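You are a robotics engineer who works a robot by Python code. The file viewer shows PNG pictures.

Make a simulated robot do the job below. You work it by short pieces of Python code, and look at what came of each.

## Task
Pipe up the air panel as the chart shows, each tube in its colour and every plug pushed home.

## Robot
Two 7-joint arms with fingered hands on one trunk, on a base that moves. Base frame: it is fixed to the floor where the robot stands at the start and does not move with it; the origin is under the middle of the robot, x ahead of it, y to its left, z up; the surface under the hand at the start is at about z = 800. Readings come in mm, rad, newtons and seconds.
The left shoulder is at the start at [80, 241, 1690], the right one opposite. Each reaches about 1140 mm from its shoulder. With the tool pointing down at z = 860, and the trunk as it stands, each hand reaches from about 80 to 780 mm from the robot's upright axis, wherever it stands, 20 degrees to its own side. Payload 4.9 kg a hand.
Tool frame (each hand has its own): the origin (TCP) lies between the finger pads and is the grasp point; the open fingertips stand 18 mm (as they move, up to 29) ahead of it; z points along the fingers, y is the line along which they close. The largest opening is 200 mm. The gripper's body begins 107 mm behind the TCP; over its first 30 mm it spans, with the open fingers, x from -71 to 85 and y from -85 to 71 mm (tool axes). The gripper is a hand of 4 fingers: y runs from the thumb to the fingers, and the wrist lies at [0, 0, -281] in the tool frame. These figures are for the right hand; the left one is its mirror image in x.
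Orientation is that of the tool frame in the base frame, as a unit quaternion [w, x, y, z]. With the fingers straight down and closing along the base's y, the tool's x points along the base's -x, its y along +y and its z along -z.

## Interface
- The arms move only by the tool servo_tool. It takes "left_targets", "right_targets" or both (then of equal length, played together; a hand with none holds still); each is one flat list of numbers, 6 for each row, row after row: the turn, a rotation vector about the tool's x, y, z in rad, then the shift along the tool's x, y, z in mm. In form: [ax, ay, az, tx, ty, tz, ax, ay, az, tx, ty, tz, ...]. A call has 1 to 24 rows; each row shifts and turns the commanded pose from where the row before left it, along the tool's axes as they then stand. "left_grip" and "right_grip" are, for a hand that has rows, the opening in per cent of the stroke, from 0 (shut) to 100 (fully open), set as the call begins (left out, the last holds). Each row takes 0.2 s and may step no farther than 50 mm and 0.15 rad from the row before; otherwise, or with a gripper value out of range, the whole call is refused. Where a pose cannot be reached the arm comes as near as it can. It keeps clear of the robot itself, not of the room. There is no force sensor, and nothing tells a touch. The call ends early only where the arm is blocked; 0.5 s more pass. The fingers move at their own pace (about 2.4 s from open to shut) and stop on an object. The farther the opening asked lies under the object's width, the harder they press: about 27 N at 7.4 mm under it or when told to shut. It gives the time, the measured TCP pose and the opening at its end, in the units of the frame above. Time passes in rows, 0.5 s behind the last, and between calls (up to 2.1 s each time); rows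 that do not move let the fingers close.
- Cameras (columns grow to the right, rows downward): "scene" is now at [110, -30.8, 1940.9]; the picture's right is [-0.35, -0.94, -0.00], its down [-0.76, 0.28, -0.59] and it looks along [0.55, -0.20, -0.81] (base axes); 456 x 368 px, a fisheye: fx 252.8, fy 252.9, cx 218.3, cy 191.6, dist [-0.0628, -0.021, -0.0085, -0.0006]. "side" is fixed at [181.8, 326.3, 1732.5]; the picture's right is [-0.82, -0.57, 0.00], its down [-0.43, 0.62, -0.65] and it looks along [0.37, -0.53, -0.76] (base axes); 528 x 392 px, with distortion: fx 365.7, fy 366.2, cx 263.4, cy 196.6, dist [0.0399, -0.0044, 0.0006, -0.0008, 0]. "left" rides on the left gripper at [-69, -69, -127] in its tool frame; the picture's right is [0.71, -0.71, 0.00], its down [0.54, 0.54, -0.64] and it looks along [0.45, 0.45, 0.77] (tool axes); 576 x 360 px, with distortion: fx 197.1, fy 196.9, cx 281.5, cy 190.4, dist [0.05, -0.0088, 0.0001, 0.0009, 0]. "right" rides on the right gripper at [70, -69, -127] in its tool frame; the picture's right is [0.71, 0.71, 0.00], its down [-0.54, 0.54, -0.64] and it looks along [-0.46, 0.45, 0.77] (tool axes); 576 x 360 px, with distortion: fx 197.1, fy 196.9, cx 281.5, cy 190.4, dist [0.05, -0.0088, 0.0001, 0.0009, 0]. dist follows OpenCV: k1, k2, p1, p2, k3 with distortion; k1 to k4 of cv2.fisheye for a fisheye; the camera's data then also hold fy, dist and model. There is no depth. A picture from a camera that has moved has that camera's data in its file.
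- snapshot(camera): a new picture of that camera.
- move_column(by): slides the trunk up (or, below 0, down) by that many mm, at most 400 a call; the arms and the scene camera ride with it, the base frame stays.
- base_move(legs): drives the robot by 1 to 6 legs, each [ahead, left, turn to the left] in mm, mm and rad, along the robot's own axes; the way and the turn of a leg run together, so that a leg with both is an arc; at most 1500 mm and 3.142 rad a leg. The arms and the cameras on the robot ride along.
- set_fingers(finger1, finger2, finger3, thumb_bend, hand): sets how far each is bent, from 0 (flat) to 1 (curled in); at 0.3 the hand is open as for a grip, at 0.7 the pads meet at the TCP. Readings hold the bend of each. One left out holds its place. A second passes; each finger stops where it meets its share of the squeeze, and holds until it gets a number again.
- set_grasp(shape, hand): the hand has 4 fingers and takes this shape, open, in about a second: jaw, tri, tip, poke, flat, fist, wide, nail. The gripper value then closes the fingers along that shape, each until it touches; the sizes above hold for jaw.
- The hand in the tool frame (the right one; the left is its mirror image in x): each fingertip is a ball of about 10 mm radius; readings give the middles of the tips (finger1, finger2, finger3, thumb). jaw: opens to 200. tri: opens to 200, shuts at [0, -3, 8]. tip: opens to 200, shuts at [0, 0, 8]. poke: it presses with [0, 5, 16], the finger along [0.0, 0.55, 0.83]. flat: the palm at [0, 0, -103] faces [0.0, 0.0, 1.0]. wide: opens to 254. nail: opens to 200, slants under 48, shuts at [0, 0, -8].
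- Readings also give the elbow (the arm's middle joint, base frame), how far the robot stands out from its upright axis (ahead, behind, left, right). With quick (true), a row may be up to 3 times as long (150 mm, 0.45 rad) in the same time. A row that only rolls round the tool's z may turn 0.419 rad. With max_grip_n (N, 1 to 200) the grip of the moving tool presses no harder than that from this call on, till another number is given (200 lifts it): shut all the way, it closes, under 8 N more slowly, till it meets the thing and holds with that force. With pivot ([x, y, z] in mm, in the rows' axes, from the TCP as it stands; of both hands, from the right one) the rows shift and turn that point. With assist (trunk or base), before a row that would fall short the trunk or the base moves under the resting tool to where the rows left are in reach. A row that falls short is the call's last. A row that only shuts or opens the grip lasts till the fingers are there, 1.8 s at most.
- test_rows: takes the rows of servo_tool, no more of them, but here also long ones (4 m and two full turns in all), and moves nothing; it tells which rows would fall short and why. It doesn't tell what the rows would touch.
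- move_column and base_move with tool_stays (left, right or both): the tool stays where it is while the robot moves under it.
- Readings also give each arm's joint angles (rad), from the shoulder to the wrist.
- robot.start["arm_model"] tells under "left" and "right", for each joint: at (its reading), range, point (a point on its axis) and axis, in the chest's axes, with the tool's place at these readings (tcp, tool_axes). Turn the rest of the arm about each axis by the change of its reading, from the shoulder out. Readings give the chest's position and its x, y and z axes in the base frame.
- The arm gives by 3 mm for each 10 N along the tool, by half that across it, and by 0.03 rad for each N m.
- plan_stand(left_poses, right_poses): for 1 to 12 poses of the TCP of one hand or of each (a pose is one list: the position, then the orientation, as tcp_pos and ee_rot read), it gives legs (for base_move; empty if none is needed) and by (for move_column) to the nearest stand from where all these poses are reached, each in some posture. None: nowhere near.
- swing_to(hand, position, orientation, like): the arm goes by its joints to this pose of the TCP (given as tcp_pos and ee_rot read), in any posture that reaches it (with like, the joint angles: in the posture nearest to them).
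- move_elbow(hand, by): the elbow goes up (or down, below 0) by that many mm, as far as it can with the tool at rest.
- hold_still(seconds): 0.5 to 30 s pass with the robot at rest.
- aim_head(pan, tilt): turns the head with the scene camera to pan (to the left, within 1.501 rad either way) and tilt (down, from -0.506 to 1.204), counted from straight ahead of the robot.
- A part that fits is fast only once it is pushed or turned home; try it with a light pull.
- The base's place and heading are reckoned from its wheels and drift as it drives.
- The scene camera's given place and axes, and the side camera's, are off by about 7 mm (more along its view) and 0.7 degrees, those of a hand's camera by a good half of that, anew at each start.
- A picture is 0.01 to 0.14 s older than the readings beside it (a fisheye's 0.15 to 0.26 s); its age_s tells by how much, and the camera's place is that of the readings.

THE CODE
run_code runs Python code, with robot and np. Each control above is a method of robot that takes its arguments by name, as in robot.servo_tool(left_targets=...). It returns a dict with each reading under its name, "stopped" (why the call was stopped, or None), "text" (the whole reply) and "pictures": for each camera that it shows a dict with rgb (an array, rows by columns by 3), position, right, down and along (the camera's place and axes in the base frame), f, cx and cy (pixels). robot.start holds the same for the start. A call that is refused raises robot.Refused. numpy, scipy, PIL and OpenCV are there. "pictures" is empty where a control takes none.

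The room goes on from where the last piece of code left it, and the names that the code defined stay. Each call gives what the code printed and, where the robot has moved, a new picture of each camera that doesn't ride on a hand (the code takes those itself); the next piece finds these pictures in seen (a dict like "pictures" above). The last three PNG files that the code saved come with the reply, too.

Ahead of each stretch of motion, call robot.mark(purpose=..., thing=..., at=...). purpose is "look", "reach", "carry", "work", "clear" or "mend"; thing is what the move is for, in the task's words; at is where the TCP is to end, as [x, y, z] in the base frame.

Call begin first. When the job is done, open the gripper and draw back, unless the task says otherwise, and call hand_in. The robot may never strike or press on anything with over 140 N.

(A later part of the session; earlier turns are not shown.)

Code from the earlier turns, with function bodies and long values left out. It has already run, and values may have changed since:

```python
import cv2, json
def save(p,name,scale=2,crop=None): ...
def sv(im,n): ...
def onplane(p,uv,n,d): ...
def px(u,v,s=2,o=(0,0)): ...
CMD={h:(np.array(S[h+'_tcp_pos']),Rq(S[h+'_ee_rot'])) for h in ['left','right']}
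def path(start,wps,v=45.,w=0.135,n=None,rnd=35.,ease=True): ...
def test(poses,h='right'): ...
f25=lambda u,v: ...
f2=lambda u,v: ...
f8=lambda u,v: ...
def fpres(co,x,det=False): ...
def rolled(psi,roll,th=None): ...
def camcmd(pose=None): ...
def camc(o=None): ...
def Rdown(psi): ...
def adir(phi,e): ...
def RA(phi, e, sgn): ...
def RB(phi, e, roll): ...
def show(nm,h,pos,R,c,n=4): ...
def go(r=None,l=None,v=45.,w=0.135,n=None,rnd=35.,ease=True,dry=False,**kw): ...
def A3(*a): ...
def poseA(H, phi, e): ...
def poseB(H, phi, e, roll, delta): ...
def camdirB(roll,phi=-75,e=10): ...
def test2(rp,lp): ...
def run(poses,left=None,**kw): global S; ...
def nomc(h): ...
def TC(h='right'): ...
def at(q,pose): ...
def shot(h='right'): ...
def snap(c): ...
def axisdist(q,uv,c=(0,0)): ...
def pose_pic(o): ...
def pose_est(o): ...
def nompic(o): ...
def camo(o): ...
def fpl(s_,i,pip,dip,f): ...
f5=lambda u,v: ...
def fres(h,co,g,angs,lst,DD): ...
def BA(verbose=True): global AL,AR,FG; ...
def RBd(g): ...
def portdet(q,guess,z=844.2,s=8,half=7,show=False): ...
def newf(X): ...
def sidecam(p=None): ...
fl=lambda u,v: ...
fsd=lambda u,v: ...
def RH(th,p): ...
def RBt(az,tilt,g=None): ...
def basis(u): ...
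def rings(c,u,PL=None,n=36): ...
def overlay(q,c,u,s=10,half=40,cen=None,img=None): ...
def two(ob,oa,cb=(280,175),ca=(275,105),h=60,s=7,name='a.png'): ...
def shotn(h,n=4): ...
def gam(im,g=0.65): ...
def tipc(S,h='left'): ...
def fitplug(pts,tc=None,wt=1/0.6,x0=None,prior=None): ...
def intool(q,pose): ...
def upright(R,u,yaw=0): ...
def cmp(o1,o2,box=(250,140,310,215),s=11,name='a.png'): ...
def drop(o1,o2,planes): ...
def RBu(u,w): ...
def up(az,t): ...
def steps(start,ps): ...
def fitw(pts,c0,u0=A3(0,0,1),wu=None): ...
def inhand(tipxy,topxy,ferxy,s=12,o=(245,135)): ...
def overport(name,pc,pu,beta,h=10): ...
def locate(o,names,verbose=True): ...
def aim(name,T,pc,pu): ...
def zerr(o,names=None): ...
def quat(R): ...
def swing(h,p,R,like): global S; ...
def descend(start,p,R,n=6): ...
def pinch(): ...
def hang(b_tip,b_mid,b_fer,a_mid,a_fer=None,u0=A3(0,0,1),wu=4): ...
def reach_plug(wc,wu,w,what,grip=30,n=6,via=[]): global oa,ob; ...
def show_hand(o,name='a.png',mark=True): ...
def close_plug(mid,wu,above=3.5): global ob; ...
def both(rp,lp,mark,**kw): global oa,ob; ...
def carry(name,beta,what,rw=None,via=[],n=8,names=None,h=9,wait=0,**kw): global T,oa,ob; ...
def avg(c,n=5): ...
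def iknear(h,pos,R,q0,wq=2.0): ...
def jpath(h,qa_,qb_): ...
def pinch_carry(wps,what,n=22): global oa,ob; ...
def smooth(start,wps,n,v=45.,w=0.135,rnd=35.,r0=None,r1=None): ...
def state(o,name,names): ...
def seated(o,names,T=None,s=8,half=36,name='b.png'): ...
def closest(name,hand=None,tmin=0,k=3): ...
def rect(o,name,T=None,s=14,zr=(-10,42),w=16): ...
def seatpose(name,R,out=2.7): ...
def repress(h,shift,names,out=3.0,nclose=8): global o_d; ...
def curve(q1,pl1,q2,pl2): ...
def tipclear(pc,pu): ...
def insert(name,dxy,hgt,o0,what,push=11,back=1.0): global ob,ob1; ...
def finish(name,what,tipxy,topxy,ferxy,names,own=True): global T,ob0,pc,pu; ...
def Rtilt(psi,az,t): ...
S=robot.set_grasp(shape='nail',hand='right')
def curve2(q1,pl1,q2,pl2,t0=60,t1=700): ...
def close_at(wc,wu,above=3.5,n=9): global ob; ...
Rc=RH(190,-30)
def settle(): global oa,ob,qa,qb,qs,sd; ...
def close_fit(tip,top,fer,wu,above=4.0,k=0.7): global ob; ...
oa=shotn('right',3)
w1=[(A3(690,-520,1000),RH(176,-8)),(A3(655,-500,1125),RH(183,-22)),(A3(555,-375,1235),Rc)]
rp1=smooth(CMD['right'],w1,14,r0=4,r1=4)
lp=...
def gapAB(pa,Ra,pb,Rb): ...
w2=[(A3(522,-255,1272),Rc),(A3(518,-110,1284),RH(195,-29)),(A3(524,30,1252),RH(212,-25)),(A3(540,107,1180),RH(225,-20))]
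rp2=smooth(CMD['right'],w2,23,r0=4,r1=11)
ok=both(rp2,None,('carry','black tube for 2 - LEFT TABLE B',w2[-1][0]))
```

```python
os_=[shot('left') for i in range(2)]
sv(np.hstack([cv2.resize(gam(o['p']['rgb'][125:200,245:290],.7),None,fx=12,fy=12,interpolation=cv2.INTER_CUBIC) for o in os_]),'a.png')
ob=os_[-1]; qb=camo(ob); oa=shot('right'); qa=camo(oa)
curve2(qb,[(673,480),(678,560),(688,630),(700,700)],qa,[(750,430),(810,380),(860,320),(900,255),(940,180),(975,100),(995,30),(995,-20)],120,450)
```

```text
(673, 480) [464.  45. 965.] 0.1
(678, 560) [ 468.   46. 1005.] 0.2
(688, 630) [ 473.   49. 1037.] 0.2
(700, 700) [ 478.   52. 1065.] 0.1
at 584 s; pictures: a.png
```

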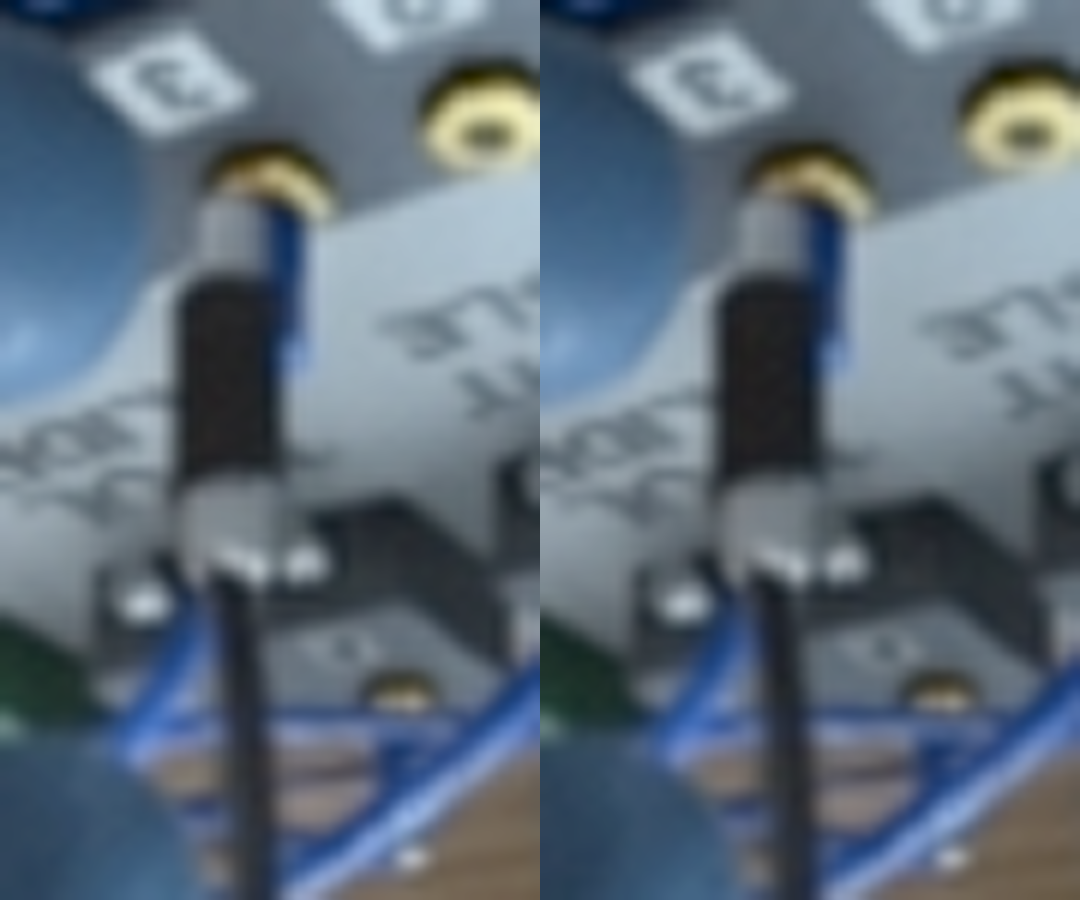

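```python
oo=(245,125)
wc,wu=fitw([(qb,-22.9,px(232,207,12,oo),.4),(qb,13,px(230,497,12,oo),.6),(qb,22,px(230,565,12,oo),.4)],A3(462,43,915),wu=40)
print(onplane(qb,px(230,395,12,oo),A3(1,-1,0)/np.sqrt(2),(464-45)/np.sqrt(2)))
wc=.5*wc+.5*onplane(qb,px(230,395,12,oo),A3(1,-1,0)/np.sqrt(2),(464-45)/np.sqrt(2))
ok=reach_plug(wc,wu,up(160,28),'black plug for port 2',grip=28,n=7)
```

```text
c [455.   43.3 918.4] u [0.013 0.013 1.   ] tilt 1.1 az 44.0 res [ 0.4  0.1 -0.  -0.8 -0.3  0.4  0.5  0.5]
[458.63569285  39.63569285 916.49058508]
in-hand tilt 28.5
(np.float64(21.8), np.float64(0.078))
every row is in reach
left fingertips at the last pose, as now bent (base frame): [[428.0, 22.0, 910.0], [473.0, 7.0, 935.0], [490.0, 59.0, 934.0], [445.0, 73.0, 909.0]]
t 586.0 left [458.6  40.6 929.2] err [ 5.3 -2.2  0.7] [0.  0.  0.3] q [1.5, -0.66, -0.46, 2.04, 0.22, -1.39, -2.27] w 55.6 chest 1649.1
at 587 s; pictures: scene, side, a.png
```

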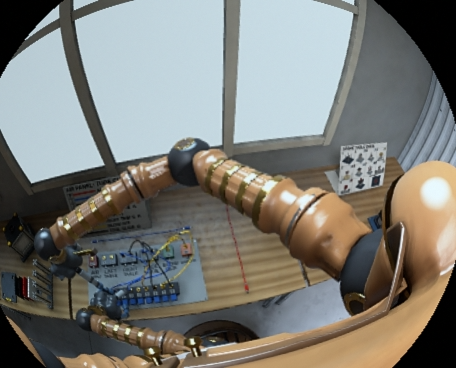

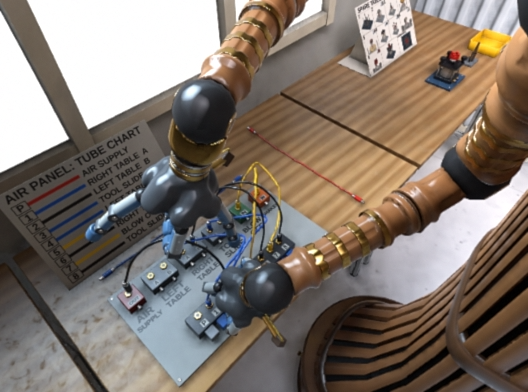

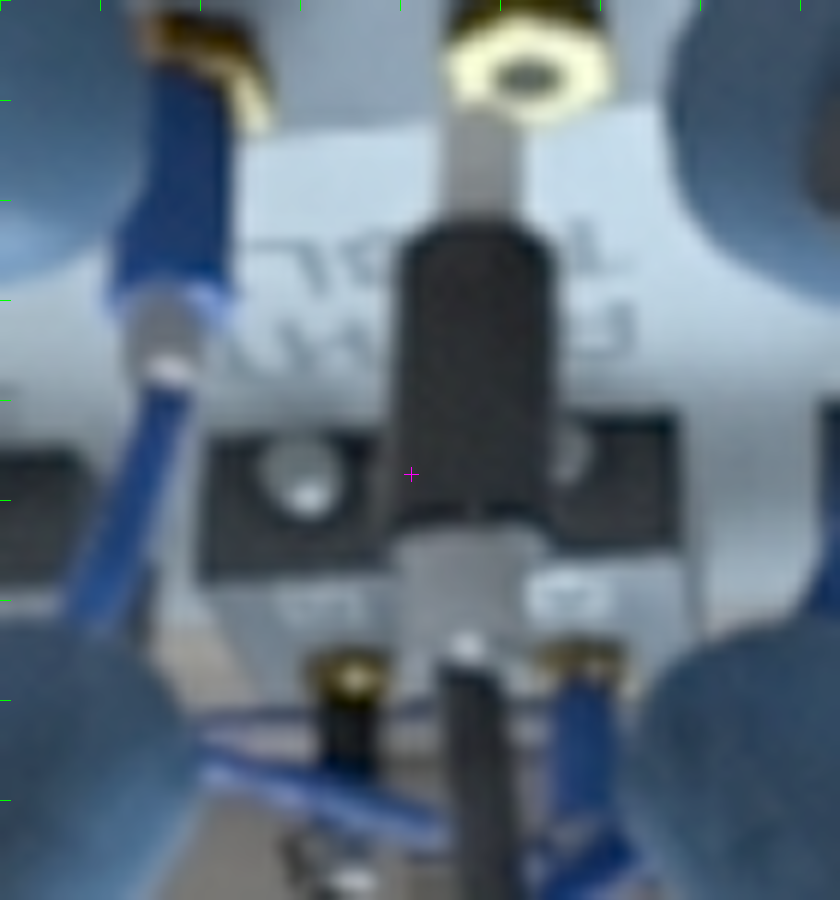

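```python
ob=shotn('left',2); show_hand(ob)
```

```text
at 587 s; pictures: a.png
```

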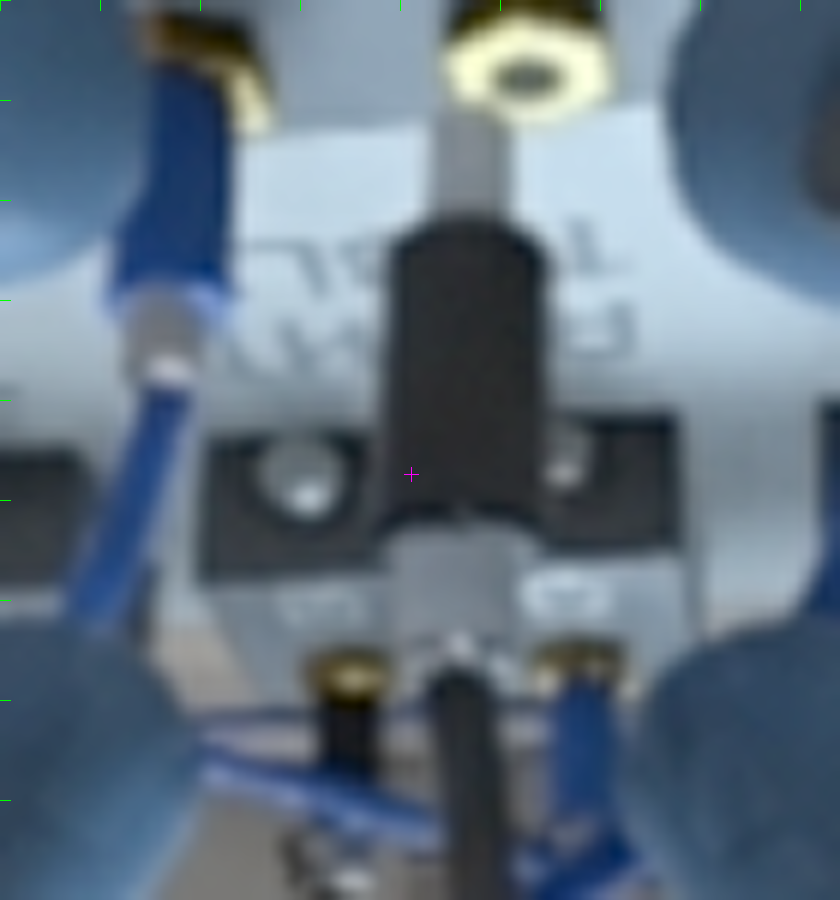

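```python
close_fit((474,125),(463,560),(460,655),wu,4.0,0.4)
```

```text
size [ 1.3 -4.5 16.3] plane [ 0.4 -5.3 14.4] shift [ 2.1 -3.6  3.7]
t 589.6 left [458.9  45.1 924.6] err [ 3.6 -1.3 -0.1] [0.  0.  0.3] q [1.51, -0.65, -0.46, 2.02, 0.22, -1.39, -2.27] w 9.1 chest 1649.1
[[-13.3, 0.7, 6.6], [-0.9, 12.9, 7.9], [13.9, 0.1, 7.2], [0.0, -13.4, 8.3]]
at 591 s; pictures: scene, side, a.png
```

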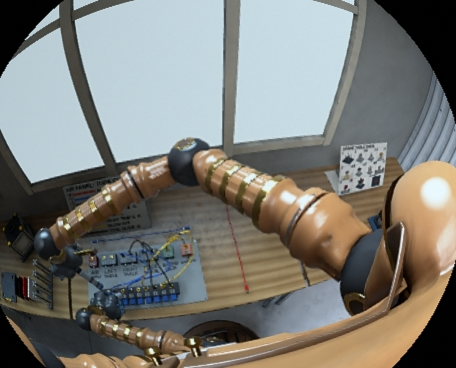

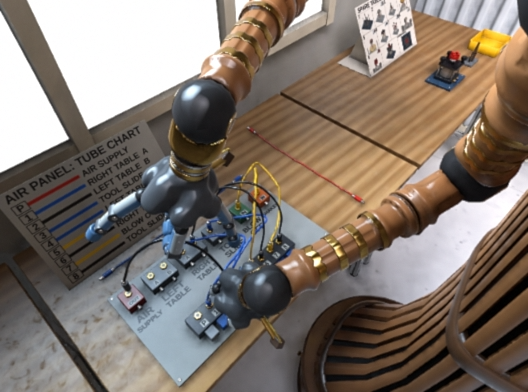

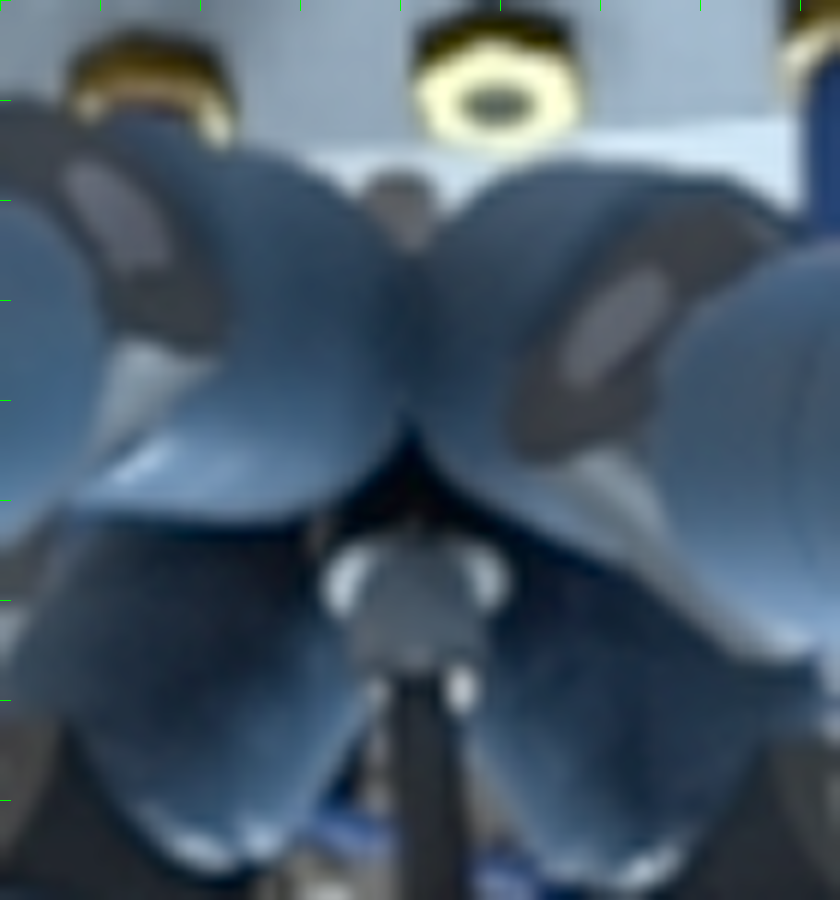

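```python
pc,pu=inhand((400,211),(416,582),(420,680)); tipclear(pc,pu); print(CMD['left'][1]@pu)
ti,Ri=overport('2',pc,pu,171,9); ti=ti+A3(-1.5,.5,0); pa=A3(597,55,1110); Ra=RH(228,-18); gapAB(pa,Ra,ti,Ri); gapAB(pa,Ra,ti-A3(0,0,25),Ri)
lp=path(CMD['left'],[(ti+A3(-32,5,8),Ri),(ti+A3(2,0,2),Ri),(ti,Ri)],n=9,rnd=10)
rp=smooth(CMD['right'],[(A3(570,80,1135),RH(227,-19)),(pa,Ra)],9,r0=2,r1=3)
ok=both(rp,lp,('carry','black plug for port 2',ti))
print(S['left_fingertips']); ob=shotn('left',6); show_hand(ob,'c.png',mark=False); T=locate(ob,['2','4','P','SUP','LA','LB'])
```

```text
c [-0.8 -0.7 11.5] u [ 0.223  0.163 -0.961] tilt 16.0 tip [-6.2 -4.6 34.5] res [ 0.1  0.5  0.1  0.1  0.  -0.9 -0.3  0.3] sd [0.32 0.33 0.64 0.01 0.01]
tips above body end [15.1 18.6 20.5 14.2] radius [13.3 12.9 13.4 13. ] gap to nut [ 5.7  9.  11.1  4.6]
[-0.18081605  0.12174724  0.97595244]
f1 s169 25; f1m s225 45; f3 s198 202; f3m s248 171; tcp s195 95; k2 s251 63; kt s231 130
f1 s193 41; f1m s249 48; f3 s222 205; f3m s272 175; tcp s219 99; k2 s275 67; kt s255 134
R (np.float64(16.1), np.float64(0.01))
L (np.float64(14.4), np.float64(0.049))
t 593.3 right [ 594.9   56.  1108.5] err [-2.1  1.  -1.5] [-0.2 -0.1  0. ] q [-0.12, 1.18, -1.74, 1.48, 0.94, -1.18, -0.66] w 0.0 chest 1649.0
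t 593.3 left [513.9  31.9 890.9] err [ 0.5 -0.8  0.3] [-0.1 -0.1  0.1] q [1.56, -0.62, -0.74, 1.88, -0.19, -1.22, -1.84] w 9.0 chest 1649.0
[[-13.3, 0.7, 6.6], [-0.9, 12.9, 7.9], [13.2, -1.0, 7.4], [0.0, -13.4, 8.3]]
2 [-0.5  0. ] 124; 4 [-0.4 -0.1] 114; P [-0.5  0.5] 83; SUP [7.  4.6] 0; LA [-1.   0.5] 34; LB [-2.  -6.9] 4; 
corr [ 0.68 -0.19 -0.22  0.04 -0.26 -0.29] true-cmd [ 1.38 -0.38 -0.41] res [ 0.4 -0.   0.3 -0.1 -0.5 -0.  -0.2  0.3]
at 598 s; pictures: scene, side, a.png, b.png, c.png
```

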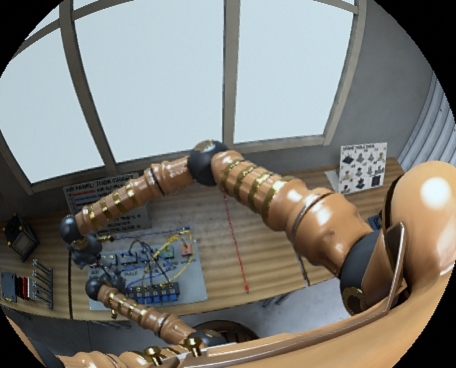

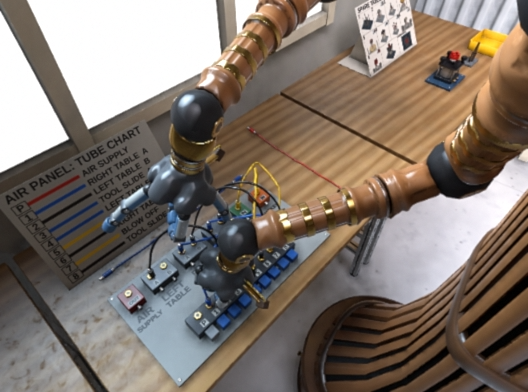

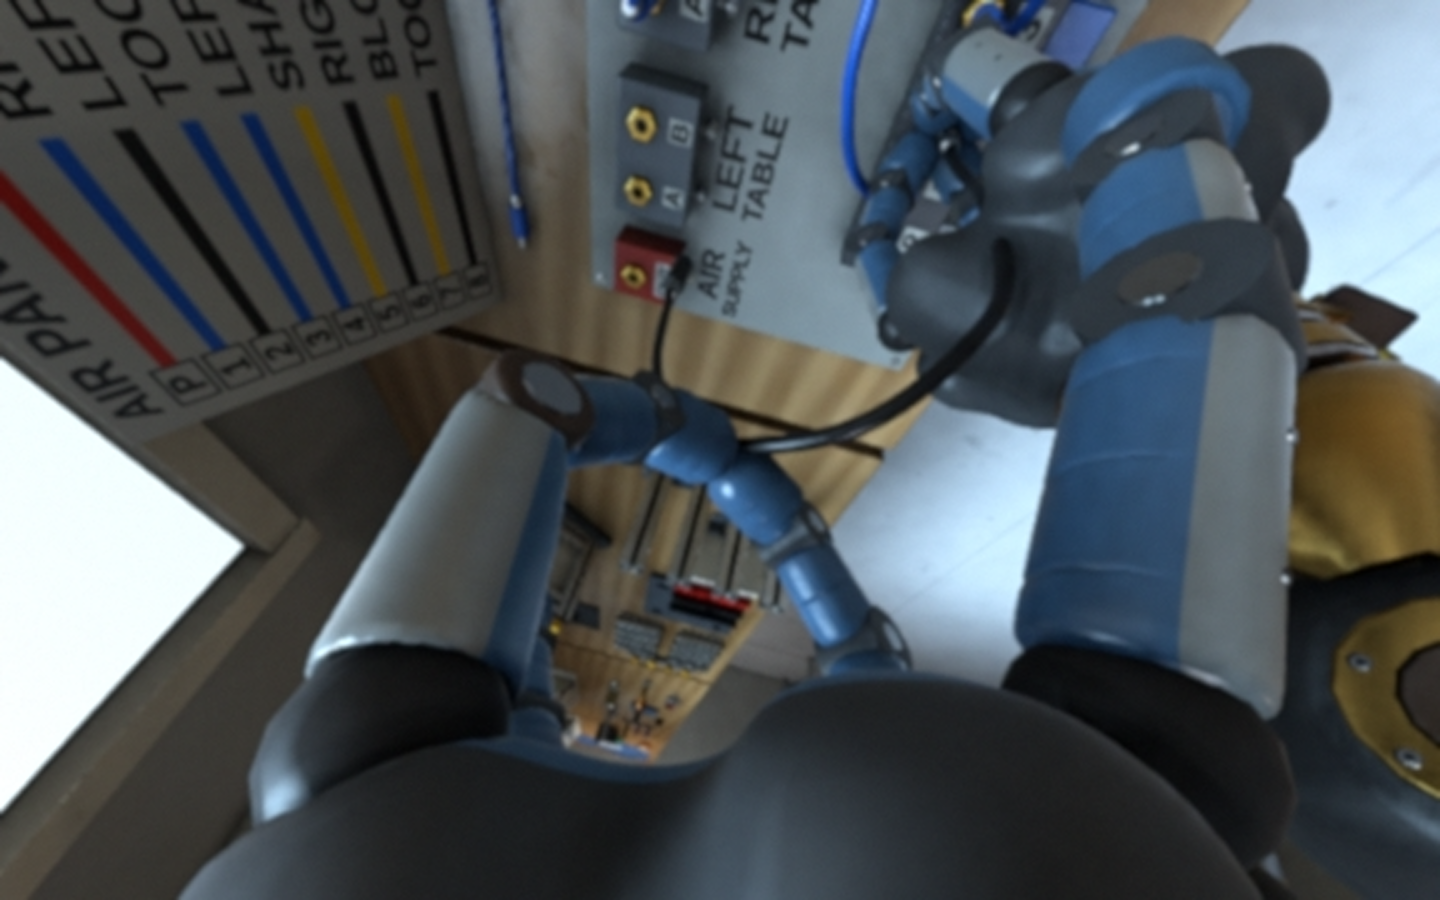

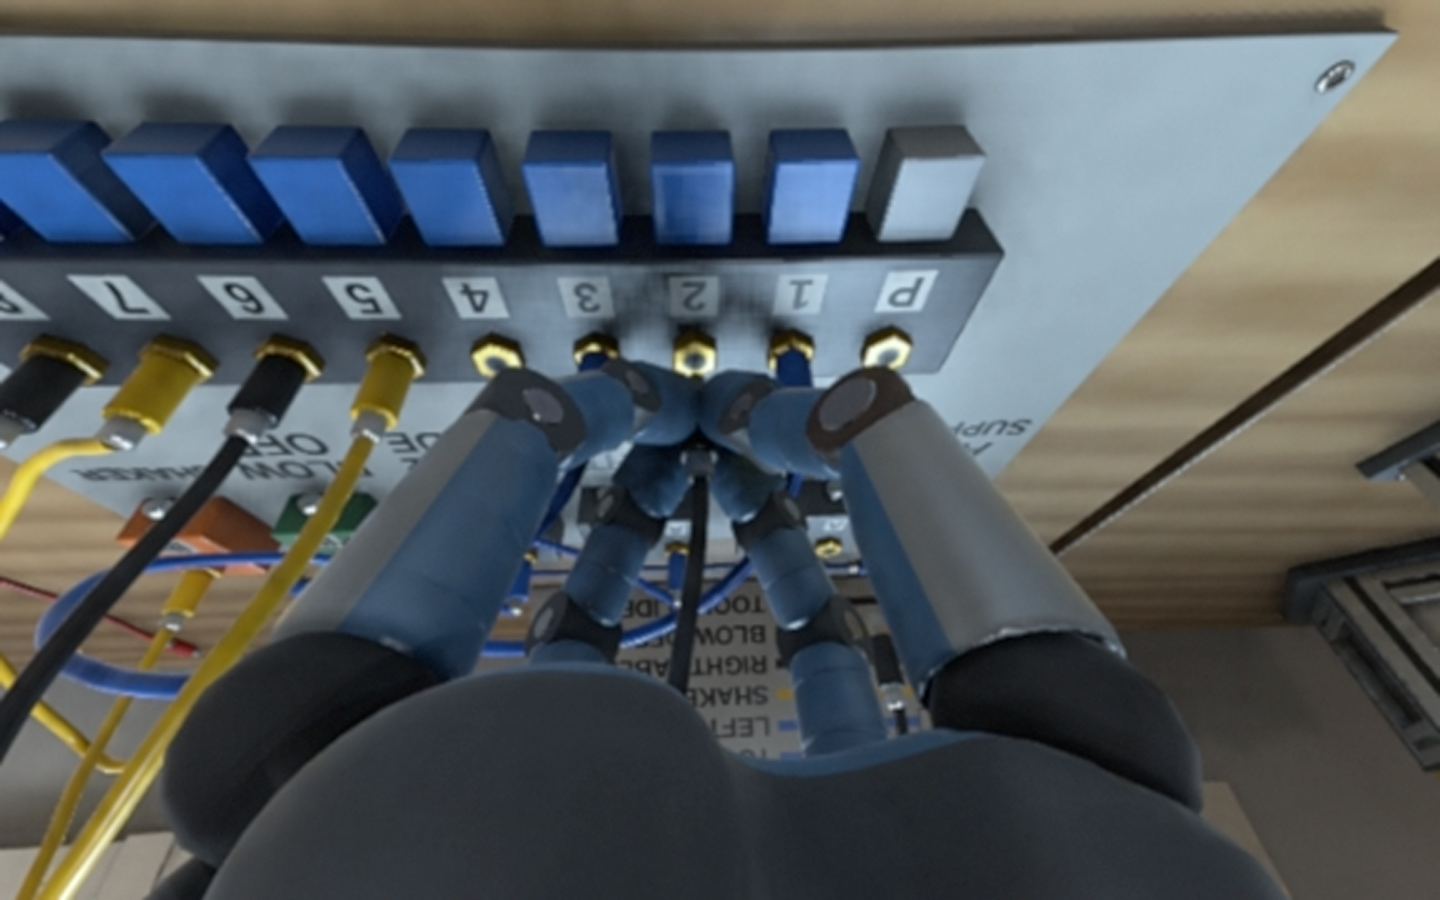

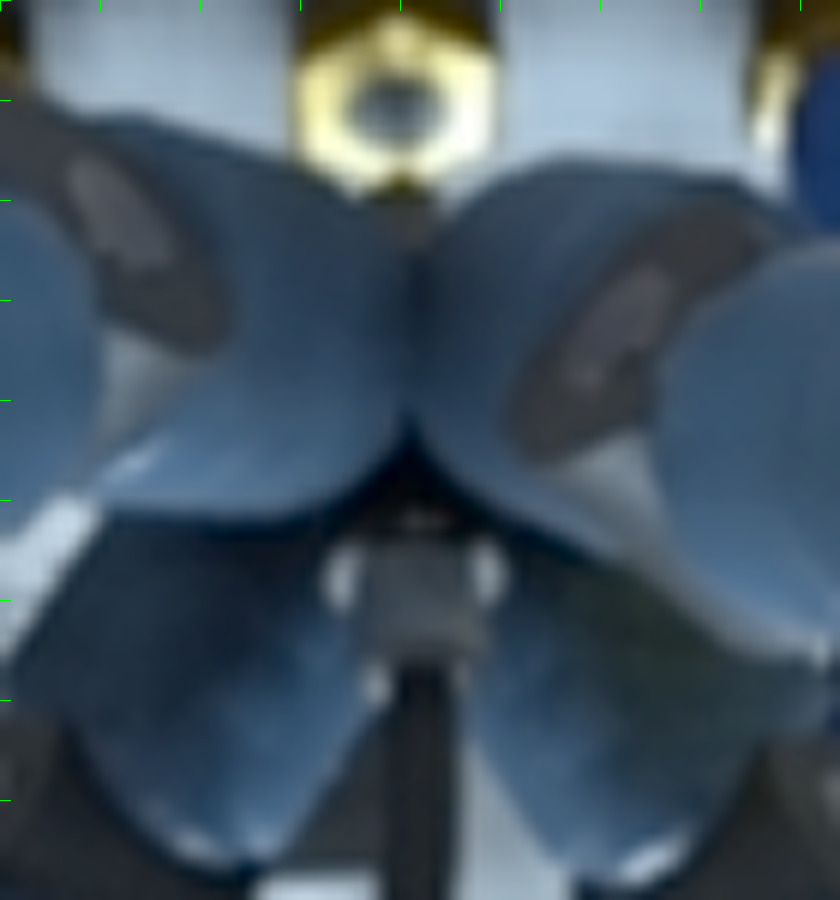

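```python
sv(np.hstack([rect(ob,n_,T,9,(-16,50),15) for n_ in ['5','6','7','8','SH']]),'c.png')
finish('2','black plug for port 2',(402,217),(416,578),(420,675),['4','P'],own=True)
save(dict(rgb=gam(ob['p']['rgb'],.8)),'b.png',2.5)
```

```text
corr [ 0.71 -0.18 -0.27  0.02 -0.07 -0.13] true-cmd [ 1.41 -0.36 -0.46] res [ 0.2 -0.1 -0.5  0.1  0.3  0.1]
c [-0.8 -0.8 11.3] u [ 0.201  0.145 -0.969] tilt 14.3 tip [-5.6 -4.3 34.6] res [ 0.   0.5  0.   0.1 -0.  -0.7  0.   0. ] sd [0.33 0.34 0.66 0.01 0.01]
tip off [ 0.5  0.1 11.6] axis [-0.031  0.002  1.   ] body end above port 21.6
t 599.2 left [515.   32.  878.2] err [ 1.9 -0.6  3.3] [ 0.1 -0.4 -0.2] q [1.57, -0.62, -0.74, 1.84, -0.18, -1.18, -1.86] w 9.1 chest 1649.9
entry lag [1.1 0.  3.2]
t 601.5 left [515.3  31.7 868.1] err [ 2.2 -0.9  0.2] [0.1 0.  0. ] q [1.5, -0.58, -0.72, 1.82, -0.16, -1.18, -1.8] w 9.6 chest 1647.9
rest lag [0.9 0.6 0.2] [[-13.3, 0.7, 6.6], [-0.8, 14.5, 7.6], [14.0, 0.5, 7.0], [0.0, -13.4, 8.3]]

corr [ 1.29 -0.53 -0.32 -0.22 -0.03  0.14] true-cmd [ 2.6  -0.33 -0.41] res [ 0.5  0.4 -0.6 -0.2]
body end above port [ 0.6  0.1 -0.9] cam lag [1.2 0.  0.1]
at 602 s; pictures: scene, side, c.png, a.png, b.png
```

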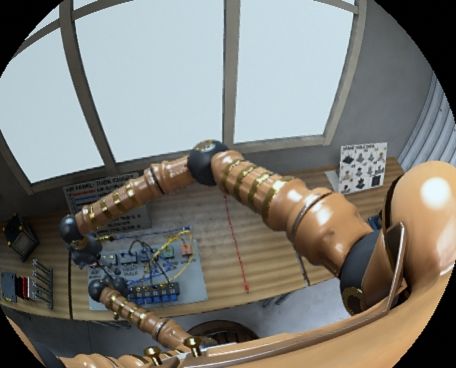

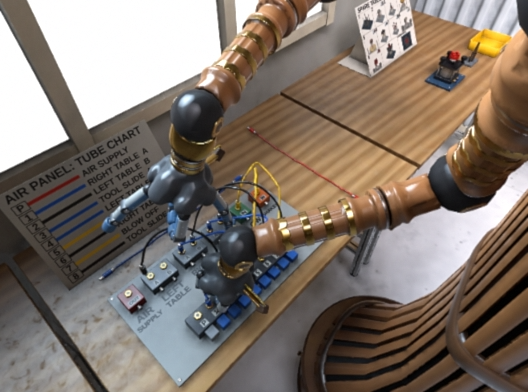

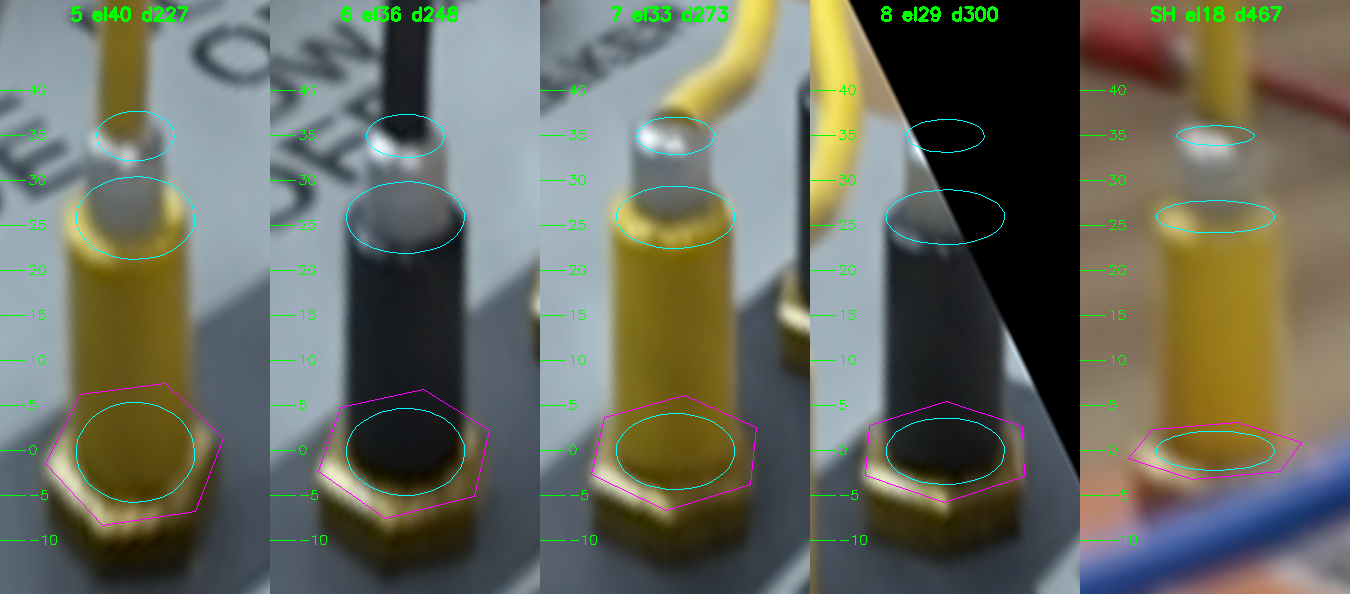

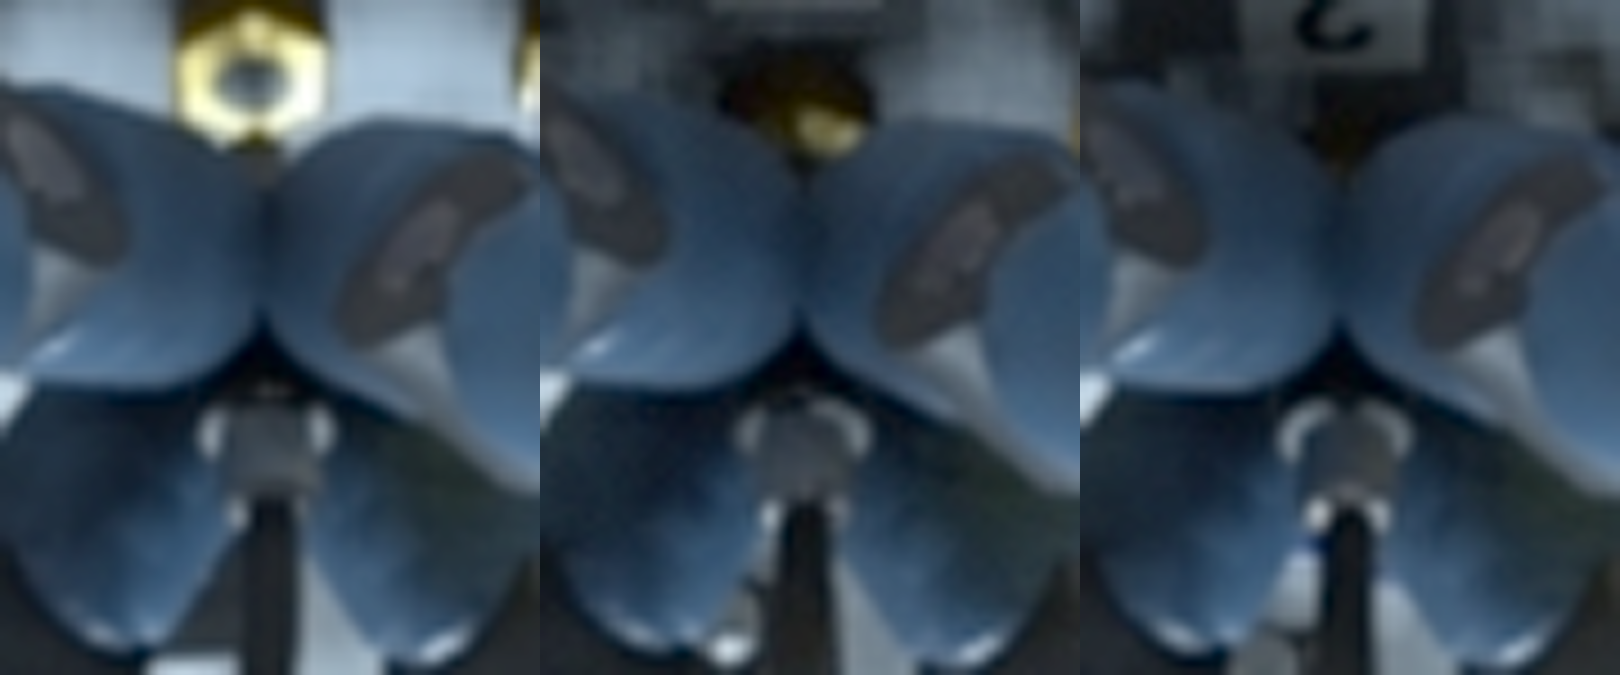

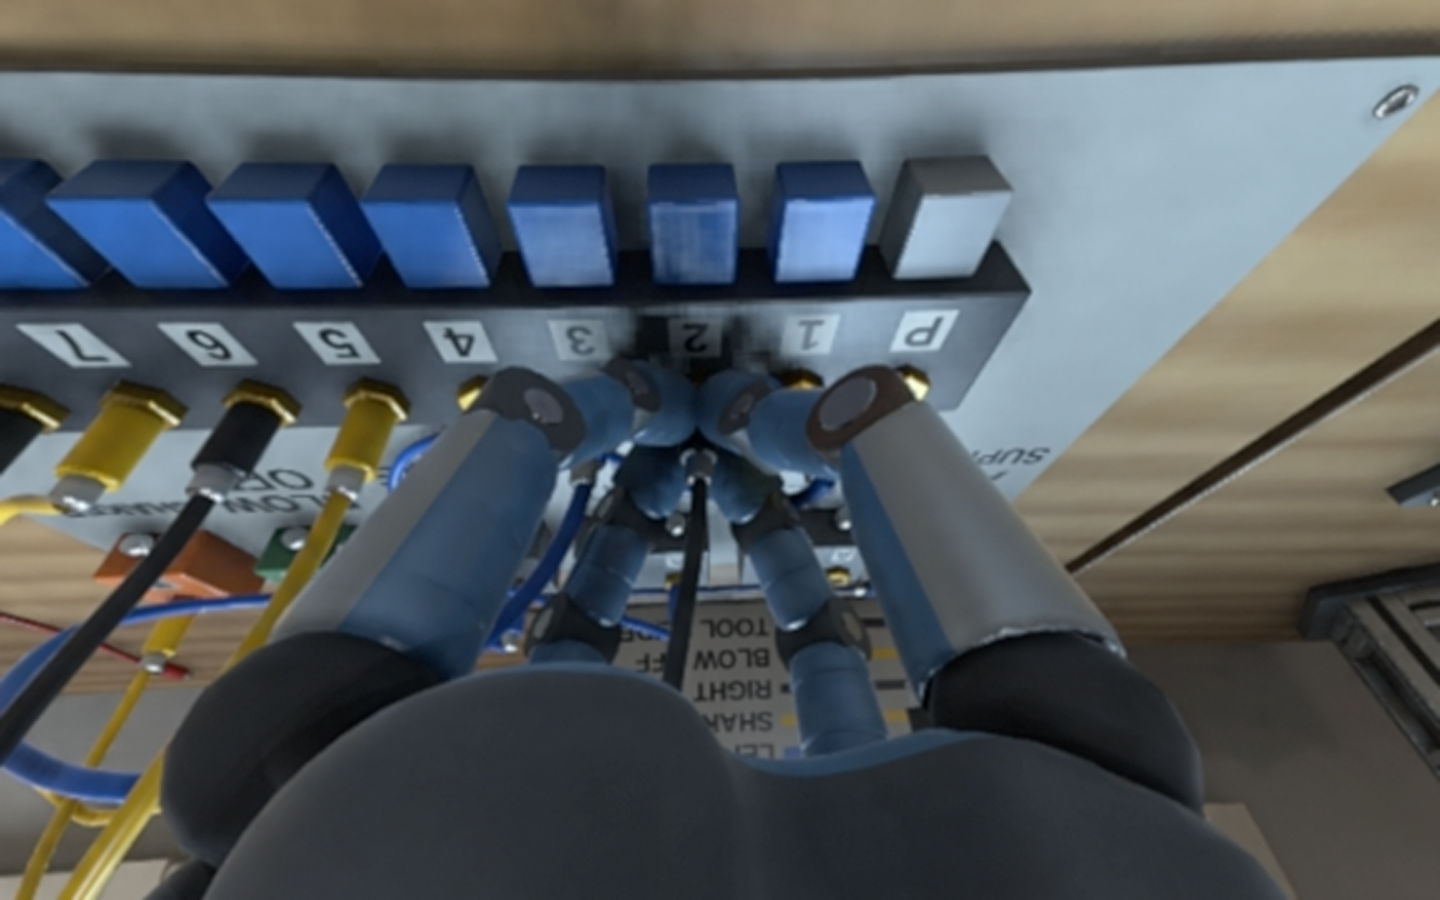

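```python
import inspect
import types
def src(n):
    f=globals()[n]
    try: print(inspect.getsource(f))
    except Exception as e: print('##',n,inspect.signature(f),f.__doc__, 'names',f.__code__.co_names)
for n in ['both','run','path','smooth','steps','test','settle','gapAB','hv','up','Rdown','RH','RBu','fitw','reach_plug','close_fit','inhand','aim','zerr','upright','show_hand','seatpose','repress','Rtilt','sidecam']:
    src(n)
```

```text
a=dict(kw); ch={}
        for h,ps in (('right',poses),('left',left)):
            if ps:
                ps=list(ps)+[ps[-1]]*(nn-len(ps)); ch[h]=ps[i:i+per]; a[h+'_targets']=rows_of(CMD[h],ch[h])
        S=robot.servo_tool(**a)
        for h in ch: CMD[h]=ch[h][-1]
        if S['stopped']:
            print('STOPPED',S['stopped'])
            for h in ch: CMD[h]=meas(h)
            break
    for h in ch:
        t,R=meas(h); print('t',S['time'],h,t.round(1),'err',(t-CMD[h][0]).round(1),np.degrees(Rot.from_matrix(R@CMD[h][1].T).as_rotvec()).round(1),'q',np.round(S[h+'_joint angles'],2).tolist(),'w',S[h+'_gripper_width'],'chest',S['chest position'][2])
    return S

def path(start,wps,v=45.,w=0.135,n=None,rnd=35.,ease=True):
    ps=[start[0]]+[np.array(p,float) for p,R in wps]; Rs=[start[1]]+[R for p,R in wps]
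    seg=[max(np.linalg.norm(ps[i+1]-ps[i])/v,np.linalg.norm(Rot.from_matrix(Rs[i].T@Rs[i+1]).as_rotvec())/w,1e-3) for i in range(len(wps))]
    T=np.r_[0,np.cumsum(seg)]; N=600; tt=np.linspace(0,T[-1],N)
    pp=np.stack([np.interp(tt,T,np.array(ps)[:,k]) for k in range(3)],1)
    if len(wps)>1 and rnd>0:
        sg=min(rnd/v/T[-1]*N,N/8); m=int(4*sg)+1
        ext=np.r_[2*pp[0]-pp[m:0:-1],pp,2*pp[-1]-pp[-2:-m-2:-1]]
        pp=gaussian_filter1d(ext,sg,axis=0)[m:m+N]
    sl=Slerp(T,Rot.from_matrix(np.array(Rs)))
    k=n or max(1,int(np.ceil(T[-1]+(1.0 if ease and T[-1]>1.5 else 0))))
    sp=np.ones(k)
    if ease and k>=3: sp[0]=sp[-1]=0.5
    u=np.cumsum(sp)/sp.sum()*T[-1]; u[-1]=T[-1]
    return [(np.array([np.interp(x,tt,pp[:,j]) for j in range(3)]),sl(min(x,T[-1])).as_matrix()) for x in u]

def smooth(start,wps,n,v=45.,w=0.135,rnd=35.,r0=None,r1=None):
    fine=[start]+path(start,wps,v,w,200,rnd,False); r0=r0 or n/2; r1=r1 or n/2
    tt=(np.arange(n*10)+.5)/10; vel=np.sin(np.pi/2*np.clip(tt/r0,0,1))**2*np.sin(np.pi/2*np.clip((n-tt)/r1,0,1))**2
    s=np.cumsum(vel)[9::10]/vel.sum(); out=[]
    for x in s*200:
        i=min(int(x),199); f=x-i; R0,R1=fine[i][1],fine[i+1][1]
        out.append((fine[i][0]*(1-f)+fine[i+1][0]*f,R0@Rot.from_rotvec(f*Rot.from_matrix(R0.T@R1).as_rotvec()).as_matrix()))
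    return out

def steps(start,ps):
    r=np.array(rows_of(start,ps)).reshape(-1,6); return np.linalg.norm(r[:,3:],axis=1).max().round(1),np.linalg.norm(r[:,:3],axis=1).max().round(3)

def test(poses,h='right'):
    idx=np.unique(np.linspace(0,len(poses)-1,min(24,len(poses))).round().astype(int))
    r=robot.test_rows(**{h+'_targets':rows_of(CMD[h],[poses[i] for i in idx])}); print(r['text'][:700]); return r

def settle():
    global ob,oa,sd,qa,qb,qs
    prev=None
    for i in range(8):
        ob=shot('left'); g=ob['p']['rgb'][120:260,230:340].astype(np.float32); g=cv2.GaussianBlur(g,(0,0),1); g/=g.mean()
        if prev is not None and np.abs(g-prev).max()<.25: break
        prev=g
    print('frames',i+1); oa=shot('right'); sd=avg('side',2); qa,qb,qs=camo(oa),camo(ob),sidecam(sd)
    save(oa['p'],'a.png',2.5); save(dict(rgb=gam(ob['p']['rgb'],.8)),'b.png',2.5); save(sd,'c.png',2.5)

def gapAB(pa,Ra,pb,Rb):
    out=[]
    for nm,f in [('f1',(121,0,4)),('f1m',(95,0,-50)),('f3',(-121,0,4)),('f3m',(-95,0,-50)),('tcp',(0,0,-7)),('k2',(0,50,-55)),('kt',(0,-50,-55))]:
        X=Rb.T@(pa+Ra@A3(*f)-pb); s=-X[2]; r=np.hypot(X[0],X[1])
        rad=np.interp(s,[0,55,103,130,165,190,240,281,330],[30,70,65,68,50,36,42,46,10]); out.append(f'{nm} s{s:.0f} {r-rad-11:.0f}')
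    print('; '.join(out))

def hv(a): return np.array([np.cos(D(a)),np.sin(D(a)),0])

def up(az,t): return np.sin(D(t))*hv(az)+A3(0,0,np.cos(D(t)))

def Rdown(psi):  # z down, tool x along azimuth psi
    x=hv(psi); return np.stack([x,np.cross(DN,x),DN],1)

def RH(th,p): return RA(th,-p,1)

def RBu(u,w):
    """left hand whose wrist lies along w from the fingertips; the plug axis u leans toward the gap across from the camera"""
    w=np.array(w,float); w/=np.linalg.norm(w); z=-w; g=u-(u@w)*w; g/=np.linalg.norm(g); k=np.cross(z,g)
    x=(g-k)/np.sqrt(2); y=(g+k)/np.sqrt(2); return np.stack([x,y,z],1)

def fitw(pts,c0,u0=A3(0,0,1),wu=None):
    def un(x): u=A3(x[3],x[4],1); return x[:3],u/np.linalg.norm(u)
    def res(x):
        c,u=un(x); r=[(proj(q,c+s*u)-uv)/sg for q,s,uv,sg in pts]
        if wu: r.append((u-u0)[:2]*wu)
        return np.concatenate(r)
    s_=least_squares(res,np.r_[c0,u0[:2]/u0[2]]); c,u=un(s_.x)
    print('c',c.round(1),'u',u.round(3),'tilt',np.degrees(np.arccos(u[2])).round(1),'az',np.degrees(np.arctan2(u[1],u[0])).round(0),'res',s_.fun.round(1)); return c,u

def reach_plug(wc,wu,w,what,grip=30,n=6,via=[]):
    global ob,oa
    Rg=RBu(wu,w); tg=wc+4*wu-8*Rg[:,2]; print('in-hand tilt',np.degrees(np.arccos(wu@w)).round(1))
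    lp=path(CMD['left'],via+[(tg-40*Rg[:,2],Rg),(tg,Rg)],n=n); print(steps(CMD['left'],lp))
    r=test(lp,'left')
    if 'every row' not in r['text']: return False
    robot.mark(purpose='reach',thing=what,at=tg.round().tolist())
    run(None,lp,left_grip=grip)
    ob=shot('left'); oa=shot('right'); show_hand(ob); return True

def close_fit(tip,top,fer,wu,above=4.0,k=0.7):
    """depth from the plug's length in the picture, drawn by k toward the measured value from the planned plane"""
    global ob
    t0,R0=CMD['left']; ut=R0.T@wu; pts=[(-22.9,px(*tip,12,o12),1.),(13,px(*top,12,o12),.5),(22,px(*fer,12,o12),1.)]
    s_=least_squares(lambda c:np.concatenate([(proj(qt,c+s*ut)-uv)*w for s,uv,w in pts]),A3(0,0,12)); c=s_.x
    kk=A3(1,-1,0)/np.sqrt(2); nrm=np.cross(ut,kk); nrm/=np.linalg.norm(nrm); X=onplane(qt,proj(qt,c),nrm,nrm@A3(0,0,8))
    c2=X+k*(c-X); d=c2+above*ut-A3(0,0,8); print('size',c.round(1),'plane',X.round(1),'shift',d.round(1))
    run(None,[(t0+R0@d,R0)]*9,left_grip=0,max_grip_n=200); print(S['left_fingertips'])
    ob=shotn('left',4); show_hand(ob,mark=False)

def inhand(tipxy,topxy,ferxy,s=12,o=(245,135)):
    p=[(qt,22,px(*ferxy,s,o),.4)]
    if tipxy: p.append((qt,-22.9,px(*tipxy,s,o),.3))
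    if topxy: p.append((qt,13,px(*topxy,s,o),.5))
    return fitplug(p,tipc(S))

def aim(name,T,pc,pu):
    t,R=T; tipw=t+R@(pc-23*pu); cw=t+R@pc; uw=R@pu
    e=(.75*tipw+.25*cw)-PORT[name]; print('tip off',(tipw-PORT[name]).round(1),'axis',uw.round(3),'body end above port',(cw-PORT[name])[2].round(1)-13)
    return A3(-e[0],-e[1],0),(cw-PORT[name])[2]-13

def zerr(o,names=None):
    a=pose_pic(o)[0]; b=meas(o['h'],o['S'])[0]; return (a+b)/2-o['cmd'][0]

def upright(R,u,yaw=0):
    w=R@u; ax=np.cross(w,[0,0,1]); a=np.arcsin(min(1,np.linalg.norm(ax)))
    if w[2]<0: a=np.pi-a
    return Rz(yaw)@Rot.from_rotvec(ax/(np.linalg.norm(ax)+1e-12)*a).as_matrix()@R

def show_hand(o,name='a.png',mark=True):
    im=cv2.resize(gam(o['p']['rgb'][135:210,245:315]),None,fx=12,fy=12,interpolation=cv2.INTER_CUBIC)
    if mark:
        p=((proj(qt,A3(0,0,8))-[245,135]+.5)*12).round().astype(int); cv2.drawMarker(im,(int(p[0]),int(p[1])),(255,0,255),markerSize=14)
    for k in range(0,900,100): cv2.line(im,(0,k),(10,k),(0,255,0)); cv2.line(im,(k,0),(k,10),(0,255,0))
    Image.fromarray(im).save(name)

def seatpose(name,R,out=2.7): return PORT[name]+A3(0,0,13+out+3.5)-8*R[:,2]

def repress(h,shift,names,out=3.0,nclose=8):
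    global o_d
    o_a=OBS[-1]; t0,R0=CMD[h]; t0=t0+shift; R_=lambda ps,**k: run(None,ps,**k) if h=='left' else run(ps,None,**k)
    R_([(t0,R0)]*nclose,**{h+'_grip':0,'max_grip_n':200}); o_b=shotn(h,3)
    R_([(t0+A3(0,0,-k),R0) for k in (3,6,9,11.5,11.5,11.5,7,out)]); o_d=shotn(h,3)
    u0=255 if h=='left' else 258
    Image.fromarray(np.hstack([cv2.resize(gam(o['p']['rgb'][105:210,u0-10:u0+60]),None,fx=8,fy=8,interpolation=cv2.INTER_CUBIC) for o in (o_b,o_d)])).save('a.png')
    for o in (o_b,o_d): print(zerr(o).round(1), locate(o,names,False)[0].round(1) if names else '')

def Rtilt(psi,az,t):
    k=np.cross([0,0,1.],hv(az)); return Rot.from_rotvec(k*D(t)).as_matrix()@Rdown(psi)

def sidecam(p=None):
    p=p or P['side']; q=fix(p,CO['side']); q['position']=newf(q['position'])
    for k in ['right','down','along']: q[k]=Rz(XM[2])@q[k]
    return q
at 602 s; pictures: none, as the robot has not moved
```

```python
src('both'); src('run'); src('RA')
ob=shotn('left',3); oa=shot('right'); sd=avg('side',3)
save(dict(rgb=gam(ob['p']['rgb'],.8)),'b.png',2.5); save(oa['p'],'a.png',2.5); save(sd,'c.png',2.5)
print(S['left_joint angles'],S['right_joint angles'],S['left_gripper_width'],S['left_fingertips'])
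print(S['text'][:1500])
```

```text
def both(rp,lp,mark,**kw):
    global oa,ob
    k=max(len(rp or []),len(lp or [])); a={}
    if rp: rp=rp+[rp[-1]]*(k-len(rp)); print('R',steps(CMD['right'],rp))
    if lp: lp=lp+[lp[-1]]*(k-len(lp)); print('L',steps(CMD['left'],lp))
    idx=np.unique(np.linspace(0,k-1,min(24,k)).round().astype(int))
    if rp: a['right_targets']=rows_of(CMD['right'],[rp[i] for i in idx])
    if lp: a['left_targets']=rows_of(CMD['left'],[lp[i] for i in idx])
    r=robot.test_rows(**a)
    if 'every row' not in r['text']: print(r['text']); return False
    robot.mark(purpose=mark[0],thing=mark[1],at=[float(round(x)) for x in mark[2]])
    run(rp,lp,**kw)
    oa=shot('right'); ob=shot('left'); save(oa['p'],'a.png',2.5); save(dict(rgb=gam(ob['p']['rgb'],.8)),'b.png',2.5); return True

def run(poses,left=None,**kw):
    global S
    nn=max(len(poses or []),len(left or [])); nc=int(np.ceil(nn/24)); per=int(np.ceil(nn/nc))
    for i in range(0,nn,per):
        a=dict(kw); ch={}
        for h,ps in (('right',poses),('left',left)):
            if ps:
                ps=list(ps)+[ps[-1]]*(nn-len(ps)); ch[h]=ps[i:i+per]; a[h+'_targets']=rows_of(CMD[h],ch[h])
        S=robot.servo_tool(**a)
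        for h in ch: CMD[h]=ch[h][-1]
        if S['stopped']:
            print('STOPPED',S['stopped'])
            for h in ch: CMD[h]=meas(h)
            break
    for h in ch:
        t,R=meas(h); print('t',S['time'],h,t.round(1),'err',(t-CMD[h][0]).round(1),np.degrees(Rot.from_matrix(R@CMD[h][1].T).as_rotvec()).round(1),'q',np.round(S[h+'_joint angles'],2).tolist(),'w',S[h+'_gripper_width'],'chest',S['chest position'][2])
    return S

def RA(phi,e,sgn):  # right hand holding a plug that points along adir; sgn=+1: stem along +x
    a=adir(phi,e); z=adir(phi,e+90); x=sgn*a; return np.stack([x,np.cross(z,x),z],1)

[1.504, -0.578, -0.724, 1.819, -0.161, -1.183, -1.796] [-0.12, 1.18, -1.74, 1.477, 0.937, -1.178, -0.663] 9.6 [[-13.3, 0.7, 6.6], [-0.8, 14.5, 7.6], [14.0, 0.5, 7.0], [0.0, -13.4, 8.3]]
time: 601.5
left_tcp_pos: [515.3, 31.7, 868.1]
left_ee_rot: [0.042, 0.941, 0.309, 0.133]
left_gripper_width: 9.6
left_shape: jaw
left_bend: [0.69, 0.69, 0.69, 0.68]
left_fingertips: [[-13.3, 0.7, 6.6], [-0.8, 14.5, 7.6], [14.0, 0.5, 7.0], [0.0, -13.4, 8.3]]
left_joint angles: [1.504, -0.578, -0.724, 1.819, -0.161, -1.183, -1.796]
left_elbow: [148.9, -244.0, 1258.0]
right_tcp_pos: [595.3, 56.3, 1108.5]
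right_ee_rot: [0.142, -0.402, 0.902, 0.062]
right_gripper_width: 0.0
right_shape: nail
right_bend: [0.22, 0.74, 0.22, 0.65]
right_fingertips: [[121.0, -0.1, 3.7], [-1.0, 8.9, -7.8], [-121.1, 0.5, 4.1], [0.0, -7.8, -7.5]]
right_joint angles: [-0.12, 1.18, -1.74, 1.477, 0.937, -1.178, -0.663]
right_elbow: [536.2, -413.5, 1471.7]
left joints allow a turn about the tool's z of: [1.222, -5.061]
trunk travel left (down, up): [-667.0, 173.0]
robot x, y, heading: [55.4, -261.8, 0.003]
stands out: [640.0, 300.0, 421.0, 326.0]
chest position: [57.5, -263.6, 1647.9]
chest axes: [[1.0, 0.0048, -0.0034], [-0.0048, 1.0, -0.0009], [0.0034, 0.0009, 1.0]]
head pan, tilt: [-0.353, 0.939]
at 602 s; pictures: b.png, a.png, c.png
```

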